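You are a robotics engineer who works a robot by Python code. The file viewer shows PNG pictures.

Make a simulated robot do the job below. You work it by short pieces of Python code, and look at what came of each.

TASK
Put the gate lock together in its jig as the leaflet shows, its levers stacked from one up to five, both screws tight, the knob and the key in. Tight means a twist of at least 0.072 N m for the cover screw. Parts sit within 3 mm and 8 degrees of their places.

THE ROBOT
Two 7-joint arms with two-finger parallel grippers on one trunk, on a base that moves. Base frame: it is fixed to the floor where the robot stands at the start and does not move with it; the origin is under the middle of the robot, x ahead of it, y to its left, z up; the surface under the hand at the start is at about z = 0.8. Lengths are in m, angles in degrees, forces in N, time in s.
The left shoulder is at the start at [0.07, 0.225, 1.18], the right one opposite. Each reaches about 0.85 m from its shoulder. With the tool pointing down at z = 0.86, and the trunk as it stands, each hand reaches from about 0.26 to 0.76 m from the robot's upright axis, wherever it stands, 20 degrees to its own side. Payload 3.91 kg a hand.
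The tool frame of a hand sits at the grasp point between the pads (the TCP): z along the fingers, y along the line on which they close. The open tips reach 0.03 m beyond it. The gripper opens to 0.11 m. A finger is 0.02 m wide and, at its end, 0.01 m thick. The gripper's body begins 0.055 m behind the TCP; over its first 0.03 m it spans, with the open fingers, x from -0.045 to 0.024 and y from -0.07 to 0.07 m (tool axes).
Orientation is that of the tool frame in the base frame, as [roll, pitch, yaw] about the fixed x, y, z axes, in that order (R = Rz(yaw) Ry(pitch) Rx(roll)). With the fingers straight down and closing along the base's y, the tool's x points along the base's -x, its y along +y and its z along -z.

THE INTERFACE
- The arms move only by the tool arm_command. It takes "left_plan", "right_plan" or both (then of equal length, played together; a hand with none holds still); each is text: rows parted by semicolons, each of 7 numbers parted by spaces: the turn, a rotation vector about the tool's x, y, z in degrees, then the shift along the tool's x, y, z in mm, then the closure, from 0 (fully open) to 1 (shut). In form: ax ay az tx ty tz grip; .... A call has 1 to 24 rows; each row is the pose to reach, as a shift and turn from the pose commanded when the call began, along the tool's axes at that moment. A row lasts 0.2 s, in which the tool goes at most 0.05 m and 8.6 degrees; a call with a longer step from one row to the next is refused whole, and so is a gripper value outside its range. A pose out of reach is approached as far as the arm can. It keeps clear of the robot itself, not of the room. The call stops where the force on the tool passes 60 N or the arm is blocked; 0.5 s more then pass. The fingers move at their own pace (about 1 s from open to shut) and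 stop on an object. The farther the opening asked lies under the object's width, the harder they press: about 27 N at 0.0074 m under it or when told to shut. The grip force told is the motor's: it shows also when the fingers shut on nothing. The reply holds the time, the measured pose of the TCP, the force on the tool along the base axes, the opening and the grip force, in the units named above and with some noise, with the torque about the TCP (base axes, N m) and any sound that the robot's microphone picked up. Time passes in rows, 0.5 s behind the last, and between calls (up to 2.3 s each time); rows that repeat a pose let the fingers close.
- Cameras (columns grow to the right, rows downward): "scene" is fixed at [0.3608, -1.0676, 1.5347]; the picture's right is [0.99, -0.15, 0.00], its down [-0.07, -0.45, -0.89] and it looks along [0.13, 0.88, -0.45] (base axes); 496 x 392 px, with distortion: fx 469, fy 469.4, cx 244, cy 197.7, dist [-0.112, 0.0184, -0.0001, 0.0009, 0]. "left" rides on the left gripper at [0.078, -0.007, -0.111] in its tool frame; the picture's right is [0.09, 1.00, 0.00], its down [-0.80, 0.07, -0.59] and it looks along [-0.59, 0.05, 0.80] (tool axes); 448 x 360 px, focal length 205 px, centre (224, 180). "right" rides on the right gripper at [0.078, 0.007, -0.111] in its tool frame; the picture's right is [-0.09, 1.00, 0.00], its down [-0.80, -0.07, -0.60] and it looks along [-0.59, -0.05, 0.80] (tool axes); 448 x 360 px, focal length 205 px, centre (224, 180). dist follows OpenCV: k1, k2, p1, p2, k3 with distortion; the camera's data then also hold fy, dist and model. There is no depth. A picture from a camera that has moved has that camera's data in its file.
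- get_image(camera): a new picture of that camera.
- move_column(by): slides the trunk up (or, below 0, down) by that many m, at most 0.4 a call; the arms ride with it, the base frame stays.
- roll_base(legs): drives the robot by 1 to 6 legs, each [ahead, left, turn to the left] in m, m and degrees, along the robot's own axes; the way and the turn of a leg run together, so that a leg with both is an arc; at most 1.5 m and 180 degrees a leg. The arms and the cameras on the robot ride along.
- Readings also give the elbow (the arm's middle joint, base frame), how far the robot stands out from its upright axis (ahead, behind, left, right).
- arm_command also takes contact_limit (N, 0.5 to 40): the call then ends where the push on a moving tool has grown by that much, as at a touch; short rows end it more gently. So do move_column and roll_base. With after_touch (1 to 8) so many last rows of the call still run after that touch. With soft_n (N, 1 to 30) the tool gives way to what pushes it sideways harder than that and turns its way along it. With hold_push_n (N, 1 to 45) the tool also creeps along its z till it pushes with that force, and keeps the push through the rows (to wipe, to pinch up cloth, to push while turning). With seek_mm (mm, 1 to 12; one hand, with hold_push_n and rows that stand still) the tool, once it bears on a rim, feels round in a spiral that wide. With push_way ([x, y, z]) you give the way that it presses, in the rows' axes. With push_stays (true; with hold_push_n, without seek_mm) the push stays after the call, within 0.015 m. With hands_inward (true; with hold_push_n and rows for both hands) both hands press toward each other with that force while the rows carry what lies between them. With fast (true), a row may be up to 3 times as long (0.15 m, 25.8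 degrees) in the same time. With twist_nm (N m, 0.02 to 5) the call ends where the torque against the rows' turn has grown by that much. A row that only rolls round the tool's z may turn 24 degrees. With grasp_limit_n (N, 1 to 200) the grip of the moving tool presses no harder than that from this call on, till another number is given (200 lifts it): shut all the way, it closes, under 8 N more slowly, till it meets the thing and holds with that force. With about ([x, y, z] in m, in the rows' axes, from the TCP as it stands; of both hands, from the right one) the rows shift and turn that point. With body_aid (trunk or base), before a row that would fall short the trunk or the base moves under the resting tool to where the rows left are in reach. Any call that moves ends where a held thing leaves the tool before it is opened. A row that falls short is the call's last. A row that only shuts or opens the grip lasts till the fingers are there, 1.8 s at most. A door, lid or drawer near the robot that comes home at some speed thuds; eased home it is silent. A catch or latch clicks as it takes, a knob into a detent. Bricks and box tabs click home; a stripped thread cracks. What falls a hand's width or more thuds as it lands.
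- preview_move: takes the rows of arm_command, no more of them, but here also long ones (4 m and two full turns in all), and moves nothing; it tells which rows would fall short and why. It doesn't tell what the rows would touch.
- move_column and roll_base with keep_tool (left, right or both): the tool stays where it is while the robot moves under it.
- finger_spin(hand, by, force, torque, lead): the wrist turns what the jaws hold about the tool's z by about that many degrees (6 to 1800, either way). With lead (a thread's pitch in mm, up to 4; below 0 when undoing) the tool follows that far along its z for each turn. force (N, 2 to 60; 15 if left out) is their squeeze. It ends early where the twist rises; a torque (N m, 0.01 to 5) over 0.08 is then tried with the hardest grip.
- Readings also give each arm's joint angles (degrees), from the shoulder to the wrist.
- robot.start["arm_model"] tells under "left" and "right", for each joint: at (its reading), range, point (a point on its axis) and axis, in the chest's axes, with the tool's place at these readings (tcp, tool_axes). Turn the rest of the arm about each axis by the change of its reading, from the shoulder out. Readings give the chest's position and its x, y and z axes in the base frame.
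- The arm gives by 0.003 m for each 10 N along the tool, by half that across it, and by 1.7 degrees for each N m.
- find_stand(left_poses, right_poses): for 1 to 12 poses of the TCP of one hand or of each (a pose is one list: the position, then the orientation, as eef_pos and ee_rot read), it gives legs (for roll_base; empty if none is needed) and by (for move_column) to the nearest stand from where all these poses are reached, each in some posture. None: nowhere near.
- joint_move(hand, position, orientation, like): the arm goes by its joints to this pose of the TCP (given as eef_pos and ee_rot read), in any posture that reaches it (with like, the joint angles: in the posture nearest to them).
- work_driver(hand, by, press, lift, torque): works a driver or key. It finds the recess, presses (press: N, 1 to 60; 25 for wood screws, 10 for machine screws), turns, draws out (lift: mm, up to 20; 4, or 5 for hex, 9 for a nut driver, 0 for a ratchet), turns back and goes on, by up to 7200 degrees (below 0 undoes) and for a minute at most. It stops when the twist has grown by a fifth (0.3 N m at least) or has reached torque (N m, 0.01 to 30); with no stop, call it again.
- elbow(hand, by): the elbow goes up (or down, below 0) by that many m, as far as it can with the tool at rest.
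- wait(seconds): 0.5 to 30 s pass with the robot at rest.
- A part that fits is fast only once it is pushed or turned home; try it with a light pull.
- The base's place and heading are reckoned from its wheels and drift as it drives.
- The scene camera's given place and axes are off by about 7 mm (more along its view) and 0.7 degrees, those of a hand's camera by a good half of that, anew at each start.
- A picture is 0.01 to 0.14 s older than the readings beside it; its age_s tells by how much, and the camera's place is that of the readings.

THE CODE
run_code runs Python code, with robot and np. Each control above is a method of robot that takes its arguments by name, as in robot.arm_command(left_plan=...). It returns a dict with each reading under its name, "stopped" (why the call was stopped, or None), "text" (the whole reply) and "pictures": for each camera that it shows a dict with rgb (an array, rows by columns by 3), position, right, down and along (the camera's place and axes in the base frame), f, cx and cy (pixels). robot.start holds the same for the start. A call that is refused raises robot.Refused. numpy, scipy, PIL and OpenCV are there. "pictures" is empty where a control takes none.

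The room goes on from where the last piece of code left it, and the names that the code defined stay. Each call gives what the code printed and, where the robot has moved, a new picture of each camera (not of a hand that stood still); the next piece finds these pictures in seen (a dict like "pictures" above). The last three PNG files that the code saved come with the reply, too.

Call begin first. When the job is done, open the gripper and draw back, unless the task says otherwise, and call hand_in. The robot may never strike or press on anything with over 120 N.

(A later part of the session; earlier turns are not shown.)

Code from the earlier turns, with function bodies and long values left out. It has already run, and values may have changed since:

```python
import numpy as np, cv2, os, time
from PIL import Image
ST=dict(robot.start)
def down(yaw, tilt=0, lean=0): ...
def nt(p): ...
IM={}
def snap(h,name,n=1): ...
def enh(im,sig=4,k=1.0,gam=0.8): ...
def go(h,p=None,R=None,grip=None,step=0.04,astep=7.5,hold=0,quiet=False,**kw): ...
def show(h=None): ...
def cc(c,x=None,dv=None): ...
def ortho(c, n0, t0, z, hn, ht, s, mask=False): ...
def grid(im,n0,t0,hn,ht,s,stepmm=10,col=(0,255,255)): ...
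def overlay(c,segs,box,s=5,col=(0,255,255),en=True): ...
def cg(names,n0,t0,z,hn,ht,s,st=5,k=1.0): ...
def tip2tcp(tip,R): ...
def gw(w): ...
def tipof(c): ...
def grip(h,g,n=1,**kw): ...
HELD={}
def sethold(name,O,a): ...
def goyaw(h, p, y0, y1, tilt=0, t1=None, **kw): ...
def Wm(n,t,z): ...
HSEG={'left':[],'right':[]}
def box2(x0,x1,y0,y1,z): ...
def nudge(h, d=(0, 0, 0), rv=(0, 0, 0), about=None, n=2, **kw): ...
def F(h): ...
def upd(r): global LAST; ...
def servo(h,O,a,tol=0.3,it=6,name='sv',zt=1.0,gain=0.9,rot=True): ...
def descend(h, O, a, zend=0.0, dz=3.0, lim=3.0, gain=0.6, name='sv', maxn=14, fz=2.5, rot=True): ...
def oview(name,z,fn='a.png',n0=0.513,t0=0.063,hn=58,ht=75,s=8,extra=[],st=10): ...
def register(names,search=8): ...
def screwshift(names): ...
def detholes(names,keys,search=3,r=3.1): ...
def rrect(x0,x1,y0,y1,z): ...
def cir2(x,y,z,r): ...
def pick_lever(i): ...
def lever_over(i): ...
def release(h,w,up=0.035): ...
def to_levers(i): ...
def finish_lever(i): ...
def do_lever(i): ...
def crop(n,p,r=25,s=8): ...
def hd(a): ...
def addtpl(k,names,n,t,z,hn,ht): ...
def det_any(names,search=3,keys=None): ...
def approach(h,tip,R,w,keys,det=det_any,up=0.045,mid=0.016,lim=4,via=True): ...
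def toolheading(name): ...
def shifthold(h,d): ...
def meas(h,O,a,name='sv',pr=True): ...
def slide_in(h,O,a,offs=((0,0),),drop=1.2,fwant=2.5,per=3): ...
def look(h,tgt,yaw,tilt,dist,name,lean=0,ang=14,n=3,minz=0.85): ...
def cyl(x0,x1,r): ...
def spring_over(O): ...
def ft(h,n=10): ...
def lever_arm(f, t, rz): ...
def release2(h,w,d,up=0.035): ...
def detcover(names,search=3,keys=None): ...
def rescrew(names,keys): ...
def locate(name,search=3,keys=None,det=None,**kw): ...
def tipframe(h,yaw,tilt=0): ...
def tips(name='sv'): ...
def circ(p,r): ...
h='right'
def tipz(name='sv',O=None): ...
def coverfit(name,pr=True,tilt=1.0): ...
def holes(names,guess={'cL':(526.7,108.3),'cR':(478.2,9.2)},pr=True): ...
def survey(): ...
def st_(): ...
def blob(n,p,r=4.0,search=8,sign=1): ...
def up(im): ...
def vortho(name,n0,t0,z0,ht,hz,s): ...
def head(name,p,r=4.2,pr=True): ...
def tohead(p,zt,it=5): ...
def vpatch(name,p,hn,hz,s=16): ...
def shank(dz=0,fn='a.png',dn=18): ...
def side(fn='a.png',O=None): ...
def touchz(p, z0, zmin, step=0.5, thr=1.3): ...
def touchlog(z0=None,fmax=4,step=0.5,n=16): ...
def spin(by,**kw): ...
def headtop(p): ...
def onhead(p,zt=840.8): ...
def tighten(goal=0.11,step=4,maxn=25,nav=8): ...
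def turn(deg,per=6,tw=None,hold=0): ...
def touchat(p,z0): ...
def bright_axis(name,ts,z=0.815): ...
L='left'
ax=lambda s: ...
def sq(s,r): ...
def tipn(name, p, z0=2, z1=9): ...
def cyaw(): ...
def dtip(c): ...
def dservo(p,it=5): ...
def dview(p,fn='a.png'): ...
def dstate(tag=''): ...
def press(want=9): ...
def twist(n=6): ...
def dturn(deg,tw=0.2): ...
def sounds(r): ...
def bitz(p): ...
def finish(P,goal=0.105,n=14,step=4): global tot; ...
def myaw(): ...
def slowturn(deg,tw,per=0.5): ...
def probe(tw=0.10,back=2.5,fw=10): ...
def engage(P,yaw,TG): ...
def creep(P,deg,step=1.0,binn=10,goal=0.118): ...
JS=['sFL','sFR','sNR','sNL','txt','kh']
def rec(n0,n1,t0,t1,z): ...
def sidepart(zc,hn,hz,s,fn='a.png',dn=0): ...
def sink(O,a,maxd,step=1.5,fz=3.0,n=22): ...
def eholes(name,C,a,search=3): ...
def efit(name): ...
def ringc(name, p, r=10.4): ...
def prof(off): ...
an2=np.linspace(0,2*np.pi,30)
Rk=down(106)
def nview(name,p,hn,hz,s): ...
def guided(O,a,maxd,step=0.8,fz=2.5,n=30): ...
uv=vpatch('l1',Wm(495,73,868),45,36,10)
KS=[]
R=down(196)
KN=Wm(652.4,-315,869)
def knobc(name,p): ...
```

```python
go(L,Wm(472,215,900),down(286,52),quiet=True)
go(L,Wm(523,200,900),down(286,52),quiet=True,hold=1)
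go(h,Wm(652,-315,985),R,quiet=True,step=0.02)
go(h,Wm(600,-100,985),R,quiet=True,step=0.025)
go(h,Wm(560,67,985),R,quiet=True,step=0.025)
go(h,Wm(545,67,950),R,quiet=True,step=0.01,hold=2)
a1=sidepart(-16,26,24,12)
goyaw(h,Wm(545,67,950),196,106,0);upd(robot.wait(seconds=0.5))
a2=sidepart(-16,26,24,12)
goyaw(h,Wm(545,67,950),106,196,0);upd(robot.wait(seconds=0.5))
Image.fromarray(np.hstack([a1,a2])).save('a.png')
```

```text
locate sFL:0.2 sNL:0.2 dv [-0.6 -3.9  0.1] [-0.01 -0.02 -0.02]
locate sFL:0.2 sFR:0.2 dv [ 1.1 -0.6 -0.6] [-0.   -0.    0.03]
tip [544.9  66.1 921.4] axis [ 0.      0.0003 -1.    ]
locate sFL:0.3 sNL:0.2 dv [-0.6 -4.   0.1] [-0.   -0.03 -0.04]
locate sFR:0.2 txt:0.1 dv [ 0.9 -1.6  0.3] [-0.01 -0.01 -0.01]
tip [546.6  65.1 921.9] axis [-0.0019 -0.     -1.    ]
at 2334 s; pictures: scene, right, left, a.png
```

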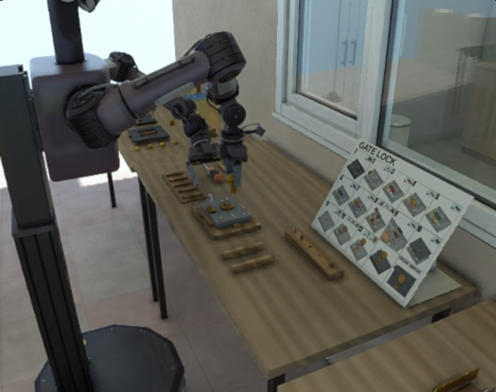

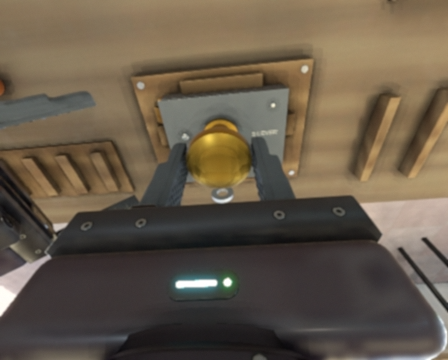

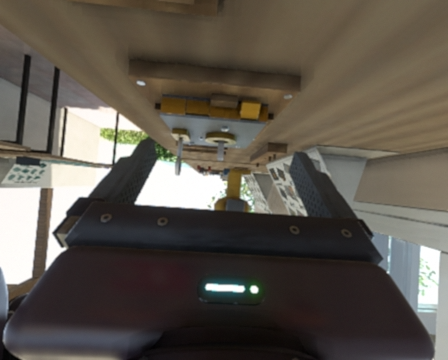

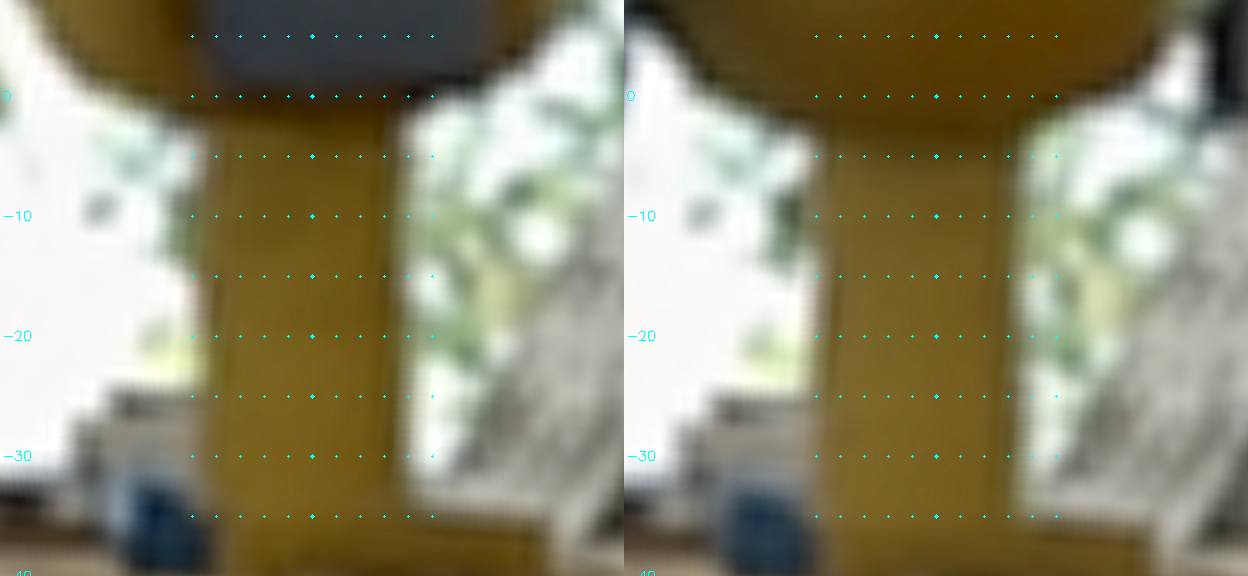

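```python
snap(h,'sv',3);c=locate('sv',5);ya=np.degrees(np.arctan2(-c['M'][1,0],-c['M'][0,0]))%360-196
sethold('sv',c['P']+c['M']@np.array([-0.0003,0,0.064]),ya)
HSEG[h]=[np.c_[24.5*np.cos(an2),24.5*np.sin(an2),0*an2+46]]
OKN=Wm(523.4,66.9,870.5)
go(L,Wm(530,185,895),down(286,52),quiet=True,hold=1,step=0.01,contact_limit=5)
en=servo(h,OKN+[0,0,0.005],0,tol=0.3,it=6,gain=0.7)
a=sidepart(-38,16,20,20)
Image.fromarray(a).save('a.png')
```

```text
locate sFL:0.3 sFR:0.2 dv [-0.5 -1.8 -0.8] [-0.01  0.    0.01]
held at [-0.3 -0.  64. ]
locate sFL:0.4 sFR:0.3 dv [-0.4 -2.  -1. ] [-0.01  0.    0.03]
 err [-21.01   1.49 -10.62] rot [-0.   -0.    0.28] F [-0.8 -0.7 -1.8]
 err [ 0.24 -0.24 -0.48] rot [ 0.1   0.11 -0.22] F [ 0.3 -0.3 -1.8]
locate sFL:0.2 sNL:0.2 dv [ 1.1 -0.2  1.6] [-0.01  0.01  0.02]
locate sFL:0.1 sFR:0.3 txt:0.3 dv [ 0.1 -1.5  0. ] [-0.01 -0.    0.03]
tip [523.3  67.3 910. ] axis [ 0.0056 -0.0034 -1.    ]
at 2336 s; pictures: scene, right, left, a.png
```

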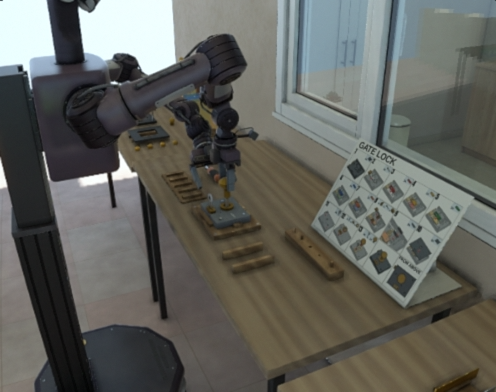

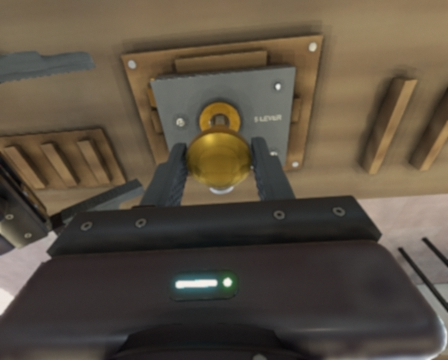

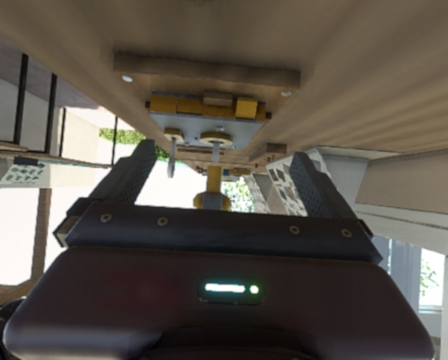

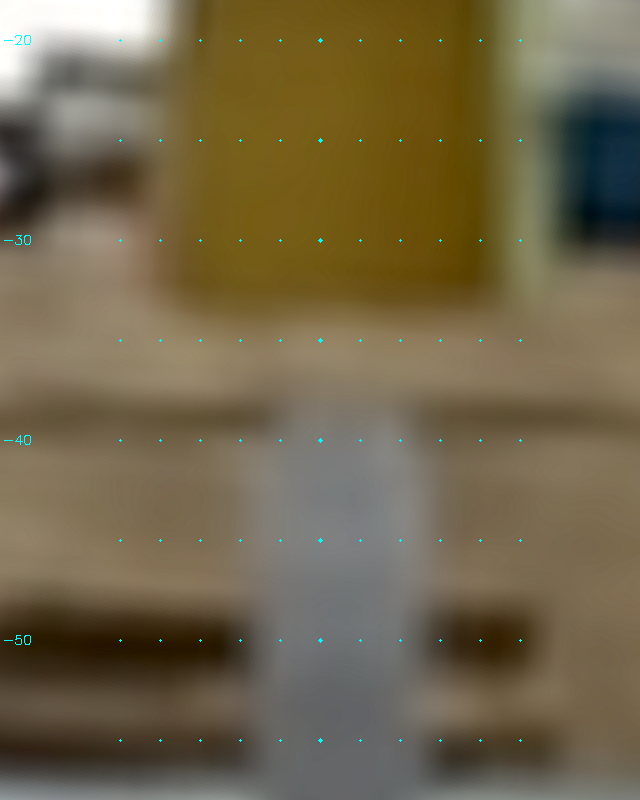

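```python
OKN=Wm(523.2,66.9,870.5)
en=guided(OKN,0,8,step=1.0,fz=0.8,n=22)
```

```text
left 5.5 err [ 0.05 -0.24] rot [ 0.1  0.1 -0.2] F [ 0.3 -0.3 -1.8] T [-0.05  0.02 -0.03] 
 left 4.0 err [-0.47 -0.09] rot [ 0.1  0.1 -0.2] F [-0.   0.1 -1.4] T [-0.01 -0.02  0.03] 
 left 3.0 err [-0.08 -0.05] rot [ 0.1  0.  -0.3] F [ 0.3 -0.2 -1.4] T [ 0.01 -0.    0.04] 
 left 2.6 err [ 0.07 -0.08] rot [ 0.1  0.  -0.2] F [-0.1  0.1 -1.9] T [-0.01  0.03 -0.02] 
 left 0.8 err [0.5  0.06] rot [ 0.1  0.  -0.2] F [-0.2 -0.  -1.6] T [ 0.04 -0.01  0.  ] 
 left 0.2 err [-0.39  0.76] rot [ 0.1  0.  -0.3] F [-0.2 -0.  -1.7] T [-0.02  0.02  0.  ] 
 left -0.1 err [-0.57 -0.17] rot [ 0.1  0.  -0.2] F [ 0.   0.1 -1.6] T [-0.02 -0.02  0.02] 
 left -0.5 err [-0.18 -0.11] rot [ 0.1  0.  -0.2] F [ 0.   0.3 -1.5] T [ 0.01 -0.02  0.01] 
 left -1.5 err [-0.19  0.27] rot [ 0.1  0.  -0.2] F [ 0.  -0.4 -1.9] T [0.04 0.02 0.01] 
 left -2.3 err [-0.18 -0.57] rot [ 0.1  0.1 -0.2] F [ 0.1  0.5 -1.3] T [ 0.02  0.01 -0.02] 
 left -3.6 err [0.58 0.38] rot [ 0.1  0.  -0.2] F [-0.1 -0.4 -1.3] T [-0.02 -0.04 -0.03] 
 left -4.0 err [-0.35 -0.03] rot [ 0.1  0.  -0.2] F [-0.  -0.1 -1.8] T [ 0.    0.04 -0.01] 
 left -6.3 err [0.48 0.02] rot [ 0.1 -0.  -0.2] F [-0.2  0.1 -1.6] T [0.01 0.01 0.  ] 
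 left -6.6 err [ 0.45 -0.84] rot [ 0.1  0.  -0.2] F [ 0.3 -0.1 -1.6] T [ 0.02  0.02 -0.01] 
 left -7.7 err [-0.1  -0.42] rot [ 0.1  0.  -0.2] F [ 0.   0.1 -1.4] T [ 0.    0.   -0.01] 
 left -9.2 err [ 0.29 -0.14] rot [ 0.1  0.  -0.3] F [ 0.  -0.1 -1.6] T [ 0.02  0.05 -0.01]
at 2349 s; pictures: scene, right
```

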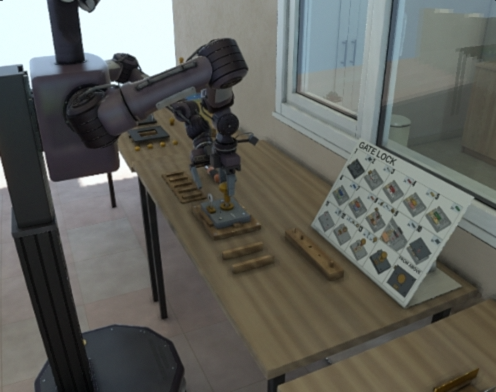

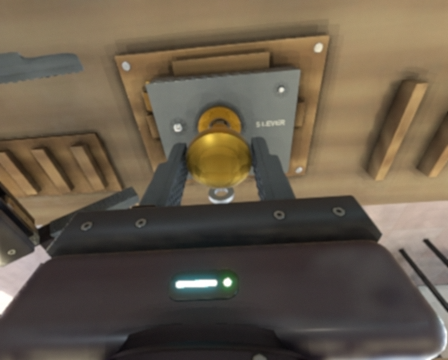

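```python
en=guided(OKN,0,34,step=1.3,fz=1.5,n=28)
a=sidepart(-26,26,20,16)
Image.fromarray(a).save('a.png')
```

```text
left -9.2 err [ 0.3  -0.14] rot [ 0.1  0.  -0.3] F [ 0.  -0.1 -1.6] T [ 0.02  0.05 -0.01] 
 left -10.6 err [-0.55  0.3 ] rot [ 0.1  0.  -0.2] F [-0.4  0.  -1.6] T [ 0.   -0.02 -0.01] 
 left -11.6 err [ 0.34 -1.37] rot [ 0.1  0.1 -0.2] F [-0.3  0.1 -1.7] T [-0.01  0.   -0.01] 
 left -13.7 err [-0.36  0.24] rot [ 0.1  0.  -0.2] F [ 0.3 -0.1 -1.5] T [-0.03 -0.04 -0.01] 
 left -15.0 err [0.02 0.27] rot [ 0.1  0.  -0.2] F [ 0.   0.1 -1.5] T [ 0.01 -0.01 -0.01] 
 left -15.6 err [0.6  0.37] rot [ 0.1  0.  -0.2] F [ 0.2  0.  -1.2] T [0.   0.04 0.01] 
 left -17.2 err [-0.08  0.4 ] rot [ 0.1  0.  -0.2] F [-0.1  0.3 -1.5] T [-0.01  0.03  0.02] 
 left -17.8 err [ 0.05 -0.46] rot [ 0.1  0.  -0.2] F [-0.4 -0.3 -1.4] T [-0.    0.02  0.  ] 
 left -19.7 err [ 0.31 -0.31] rot [ 0.1  0.  -0.2] F [-0.  -0.3 -1.6] T [-0.05  0.02  0.02] 
 left -20.4 err [0.16 0.22] rot [ 0.1 -0.  -0.2] F [ 0.3 -0.2 -1.6] T [ 0.04 -0.01 -0.02] 
 left -21.7 err [-0.47  0.19] rot [ 0.1 -0.3 -0.2] F [-1.1  0.  -1. ] T [0.   0.07 0.02] 
 left -21.7 err [-0.48  0.23] rot [ 0.1 -0.3 -0.2] F [-1.1 -0.2 -1.2] T [-0.    0.06 -0.01] 
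 left -24.3 err [-0.13  0.24] rot [ 0.1 -0.  -0.2] F [-0.5 -0.1 -1.6] T [0.01 0.03 0.  ] 
 left -24.6 err [0.02 0.1 ] rot [ 0.1  0.  -0.2] F [ 0.1 -0.   1. ] T [-0.01 -0.03 -0.03] 
 left -24.7 err [0.12 0.21] rot [ 0.1  0.1 -0.2] F [ 0.1 -0.3  4.7] T [-0.05 -0.05 -0.01] 
locate sFL:0.4 sNL:0.2 dv [1.6 0.5 2.1] [-0.01 -0.01 -0.02]
locate sFL:0.0 sFR:0.0 dv [ 0.5 -1.5 -0.1] [-0.   -0.    0.02]
tip [523.2  66.8 879.8] axis [ 0.006  -0.0036 -1.    ]
at 2362 s; pictures: scene, right, a.png
```

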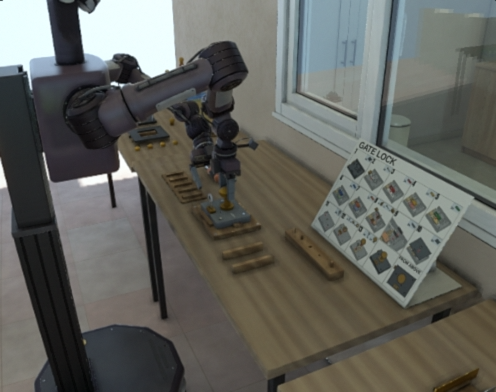

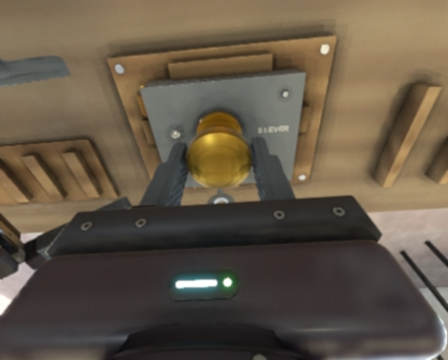

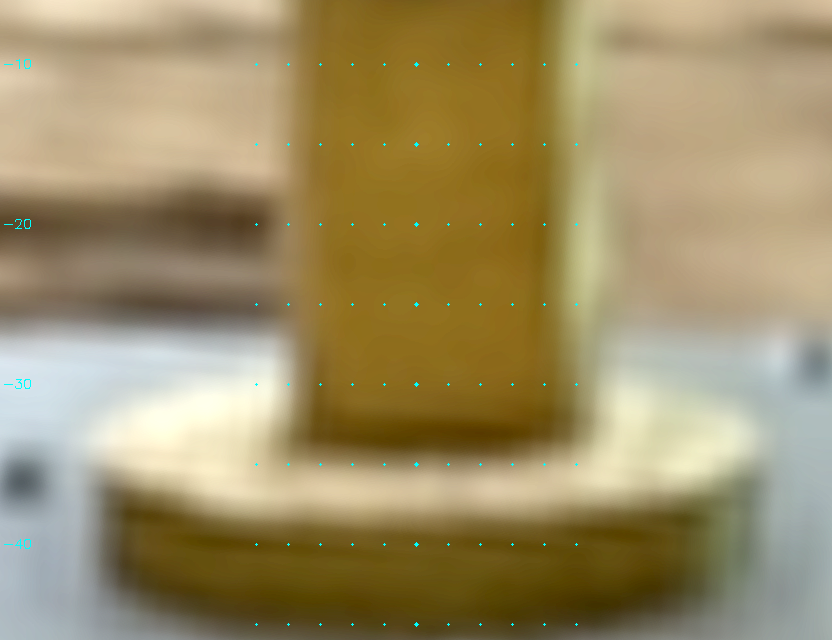

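```python
ok=slide_in(h,OKN,0,offs=((-0.7,0.4),(-1.4,0.4),(-0.7,1.2),(-0.7,-0.5),(0.1,0.4),(-0.7,0.4)),drop=1.3,fwant=2.0,per=3);print(ok)
```

```text
left -24.7 err [0.11 0.21] rot [ 0.1  0.1 -0.2] F [ 0.1 -0.3  4.7] T [-0.05 -0.05 -0.01] 
 left -24.5 err [ 0.41 -0.29] rot [ 0.3  0.2 -0.1] F [ 1.1 -1.3  2.5] T [-0.12 -0.08 -0.06] 
 left -26.4 err [ 1.26 -1.22] rot [ 0.1 -0.1 -0.2] F [-0.1 -0.2 -0.6] T [ 0.01 -0.    0.01] 
dropped
True
at 2364 s; pictures: scene
```

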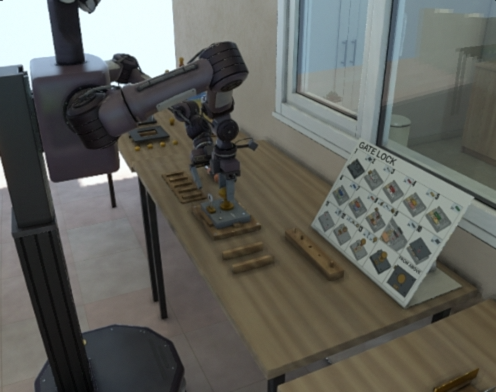

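```python
OKN2=OKN+Wm(-0.9,0.8,0)
en=guided(OKN2,0,34,step=0.8,fz=2.5,n=16)
a=sidepart(-22,26,20,16)
Image.fromarray(a).save('a.png')
```

```text
left -26.4 err [ 0.35 -0.41] rot [ 0.1 -0.1 -0.2] F [-0.1 -0.2 -0.6] T [ 0.01 -0.    0.01] 
 left -26.9 err [-0.02  0.02] rot [ 0.1  0.  -0.2] F [ 0.3 -0.2 -1.3] T [-0.02 -0.02  0.04] 
 left -27.9 err [-0.25 -0.28] rot [ 0.1  0.  -0.2] F [-0.5 -0.4 -1.4] T [ 0.01 -0.01  0.  ] 
 left -29.0 err [-0.37  0.  ] rot [ 0.2 -0.1 -0.2] F [-0.4  0.1 -0.4] T [0.02 0.03 0.  ] 
 left -29.1 err [-0.05  0.14] rot [ 0.1  0.  -0.3] F [ 0.4  0.3 -0.4] T [ 0.    0.01 -0.03] 
 left -29.0 err [ 0.25 -0.03] rot [ 0.2  0.  -0.2] F [-0.  -0.4  2.4] T [ 0.04  0.03 -0.01] 
 left -29.0 err [ 0.35 -0.02] rot [ 0.1  0.1 -0.2] F [ 0.1 -0.3  5. ] T [-0.02 -0.    0.01] 
locate sFL:0.3 sNL:0.2 dv [1.6 0.5 2. ] [-0.01 -0.01 -0.01]
locate sFL:0.1 sFR:0.0 dv [ 0.4 -1.1 -0.2] [-0.    0.   -0.01]
tip [522.1  67.8 875.5] axis [ 0.0056 -0.0035 -1.    ]
at 2369 s; pictures: scene, a.png
```

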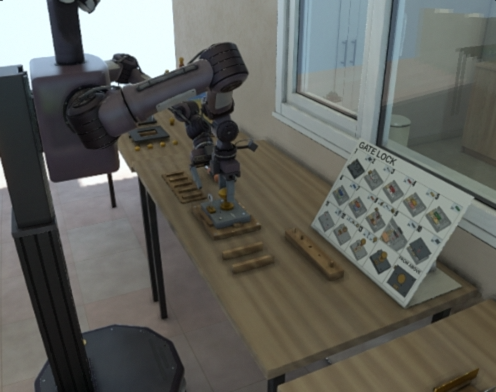

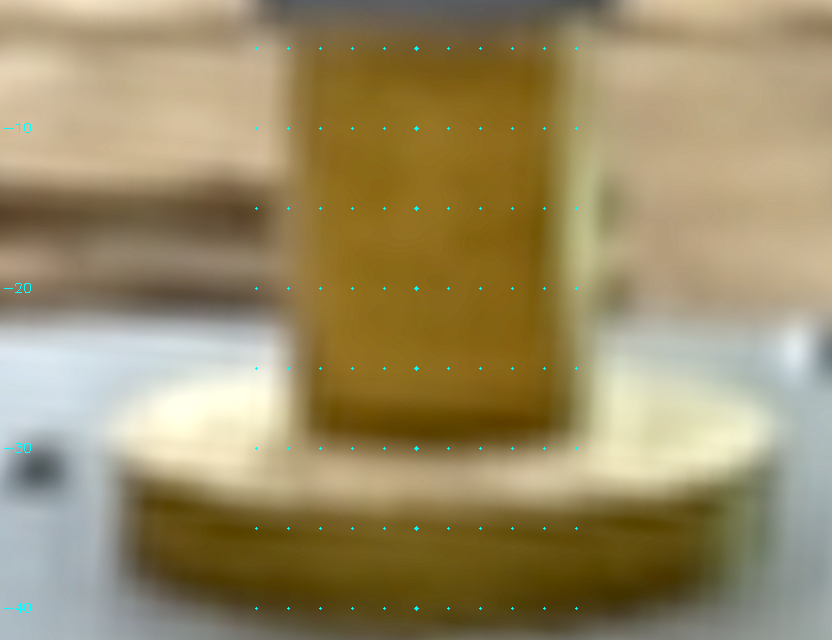

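```python
nudge(h,Wm(0,0,1.3),n=3);print(F(h))
release(h,0.064,0.055);HELD.pop(h,None)
go(h,Wm(540,-60,975),down(196),quiet=True,grip=0.0)
go(L,Wm(505,200,900),down(286,52),quiet=True,hold=2)
snap(L,'l1',6);locate('l1',5,JS[:4]);uv=vpatch('l1',Wm(512,70,862),68,50,9)
Image.fromarray(enh(cv2.remap(IM['l1']['rgb'],uv[...,0],uv[...,1],cv2.INTER_CUBIC),7,0.7)).save('a.png')
go(L,Wm(530,330,940),down(286),quiet=True);goyaw(L,Wm(545,385,940),286,196,0)
look(h,Wm(510,62,850),196,-13.5,0.235,'z1',minz=0.912);locate('z1',5,JS[:5])
Image.fromarray(cg(['z1'],0.513,0.061,0.8387,66,80,7,10)).save('b.png')
look(h,Wm(510,62,850),106,42,0.25,'z2',minz=0.905)
Image.fromarray(overlay('z2',[],(140,60,300,200),7)[::-1,::-1]).save('c.png')
```

```text
[ 0.6 -0.2  3. ]
right nt [0.5222 0.0675 0.9056] yaw 196.2 z [ 0.002 -0.003 -1.   ] F [ 0.3 -0.1  1.2] T [-0.02, -0.02, -0.01] w 0.0637 gf 0.0 q [ 111   12 -126  101  -56   14   -4] | stop None
locate sFL:0.4 sNL:0.5 dv [ 1.  -3.8 -0.6] [ 0.01 -0.05 -0.08]
locate sFL:0.3 sFR:0.1 sNL:0.3 txt:0.3 dv [ 1.2 -1.2 -1. ] [-0.01 -0.   -0.05]
at 2386 s; pictures: scene, right, left, a.png, b.png, c.png
```

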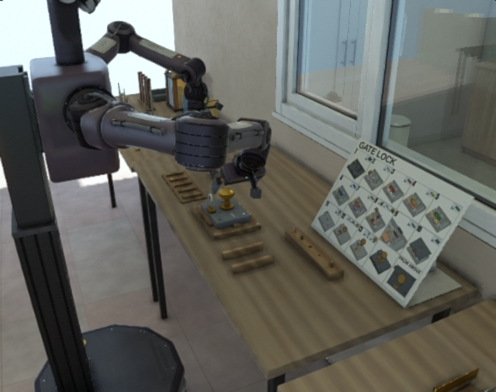

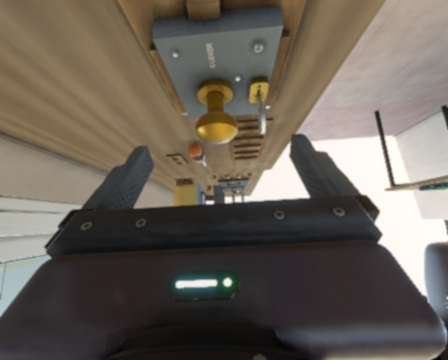

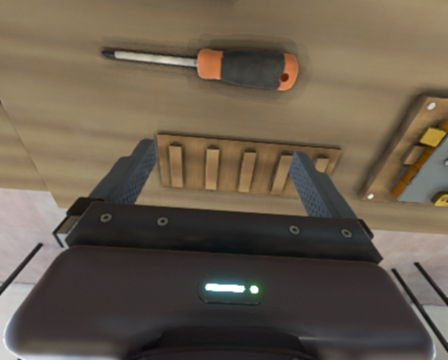

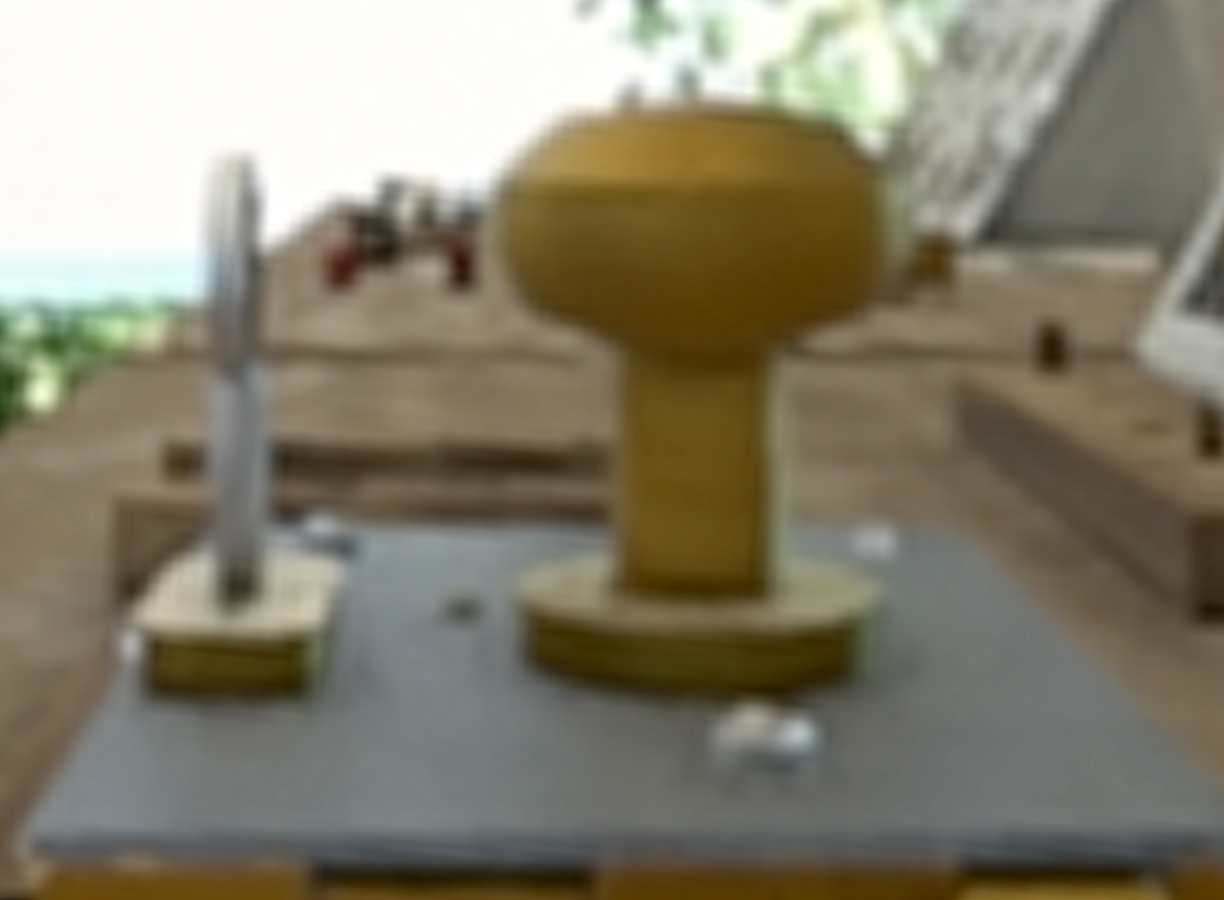

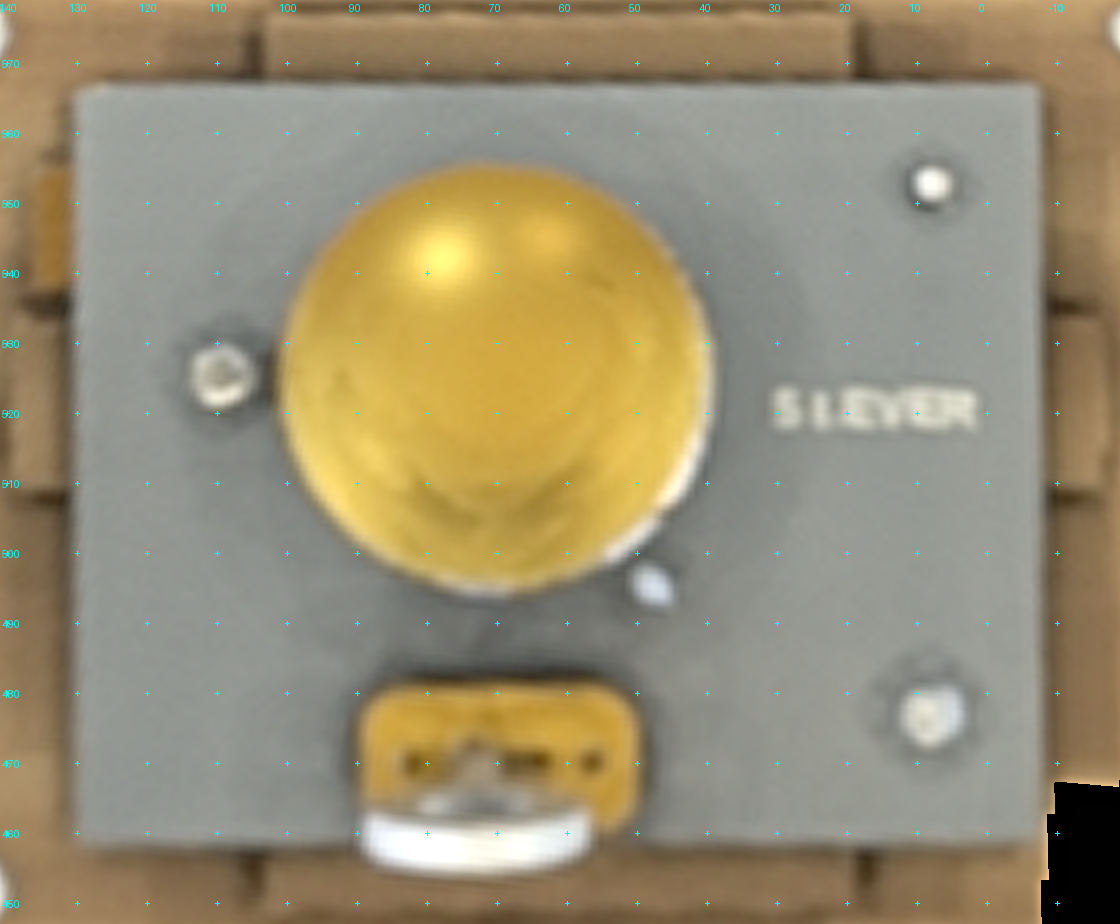

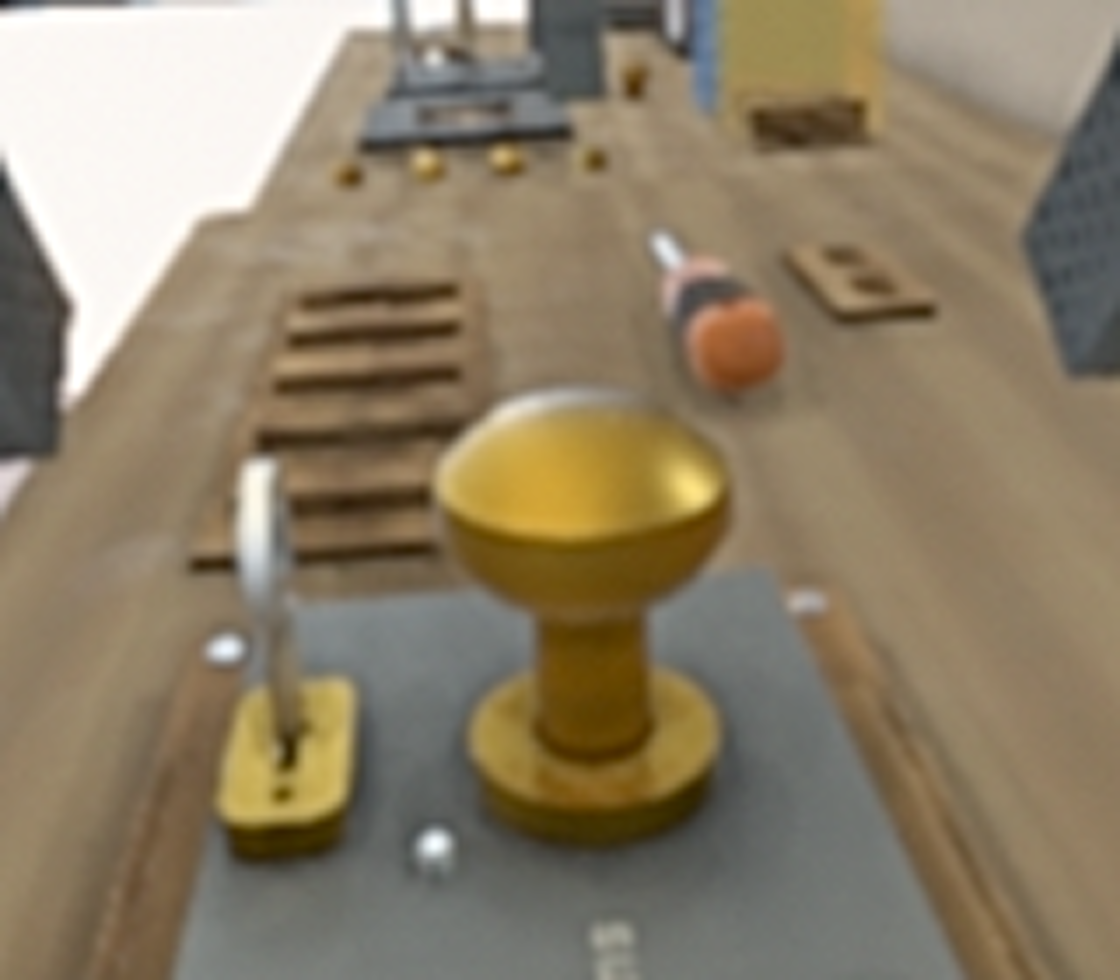

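```python
go(h,Wm(510,-140,975),down(106,20),quiet=True,grip=0.0)
goyaw(h,Wm(500,-170,975),106,196,0)
go(h,Wm(480,-190,975),down(196),grip=0.0,hold=2)
go(L,Wm(490,400,965),down(196),grip=0.0,hold=2)
r=upd(robot.wait(seconds=5));print(sounds(r))
snap('scene','s9',3);snap(L,'d9',2)
Image.fromarray(IM['s9']['rgb'][130:290,140:380]).resize((1200,800),Image.BICUBIC).save('a.png')
Image.fromarray(np.array(grid(ortho('d9',0.6,0.41,0.815,30,115,5),0.6,0.41,30,115,5,10))).save('b.png')
```

```text
right nt [ 0.4791 -0.1892  0.9757] yaw 196.1 z [-0.     0.005 -1.   ] F [-0.1 -0.5  0.3] T [0.02, -0.05, 0.02] w 0.1101 gf 0.1 q [ 121   66 -124  119  -80    8  -40] | stop None
left nt [0.493  0.4004 0.964 ] yaw 196.1 z [-0.002 -0.002 -1.   ] F [0.7 0.6 0.1] T [-0.02, 0.0, -0.02] w 0.1097 gf 0.0 q [ 124   61 -130  118  -74    9  -37] | stop None
[]
at 2397 s; pictures: scene, right, left, a.png, b.png
```

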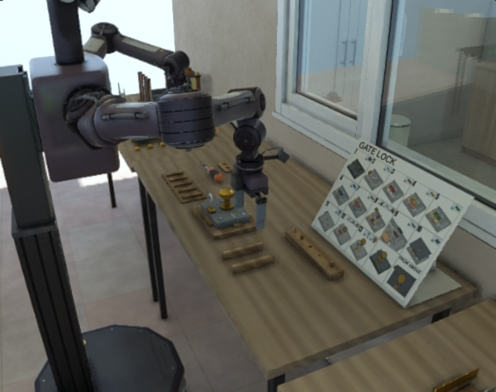

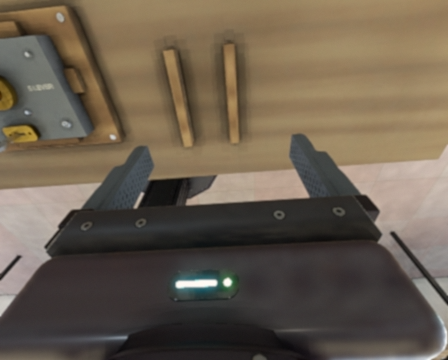

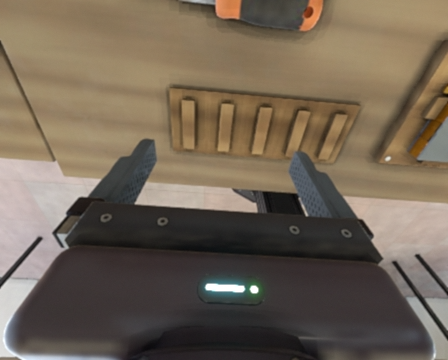

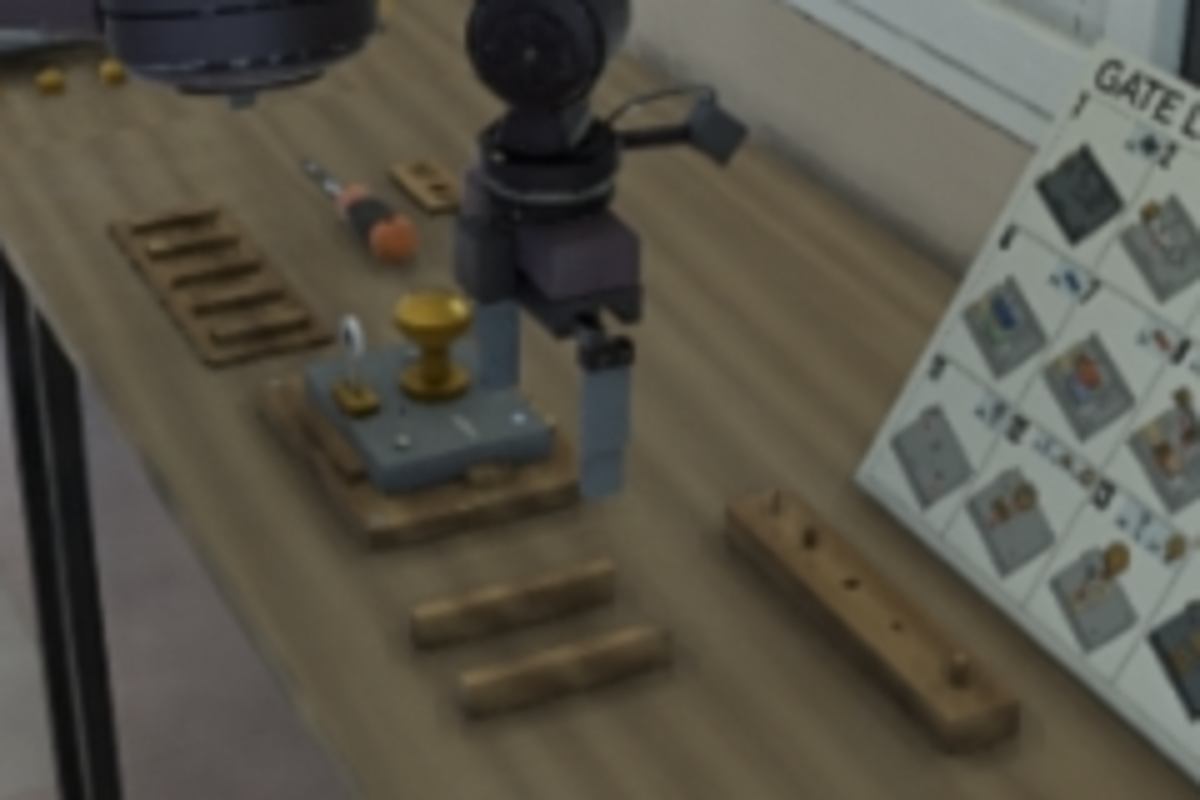

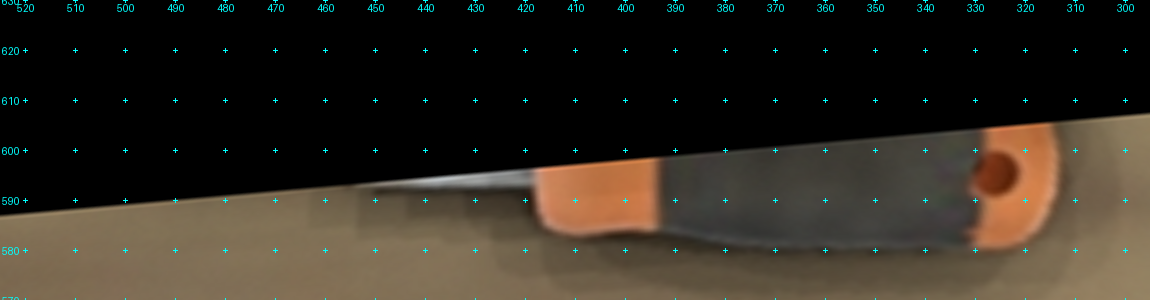

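Request:
hand_in()

```text
Handed in.
```

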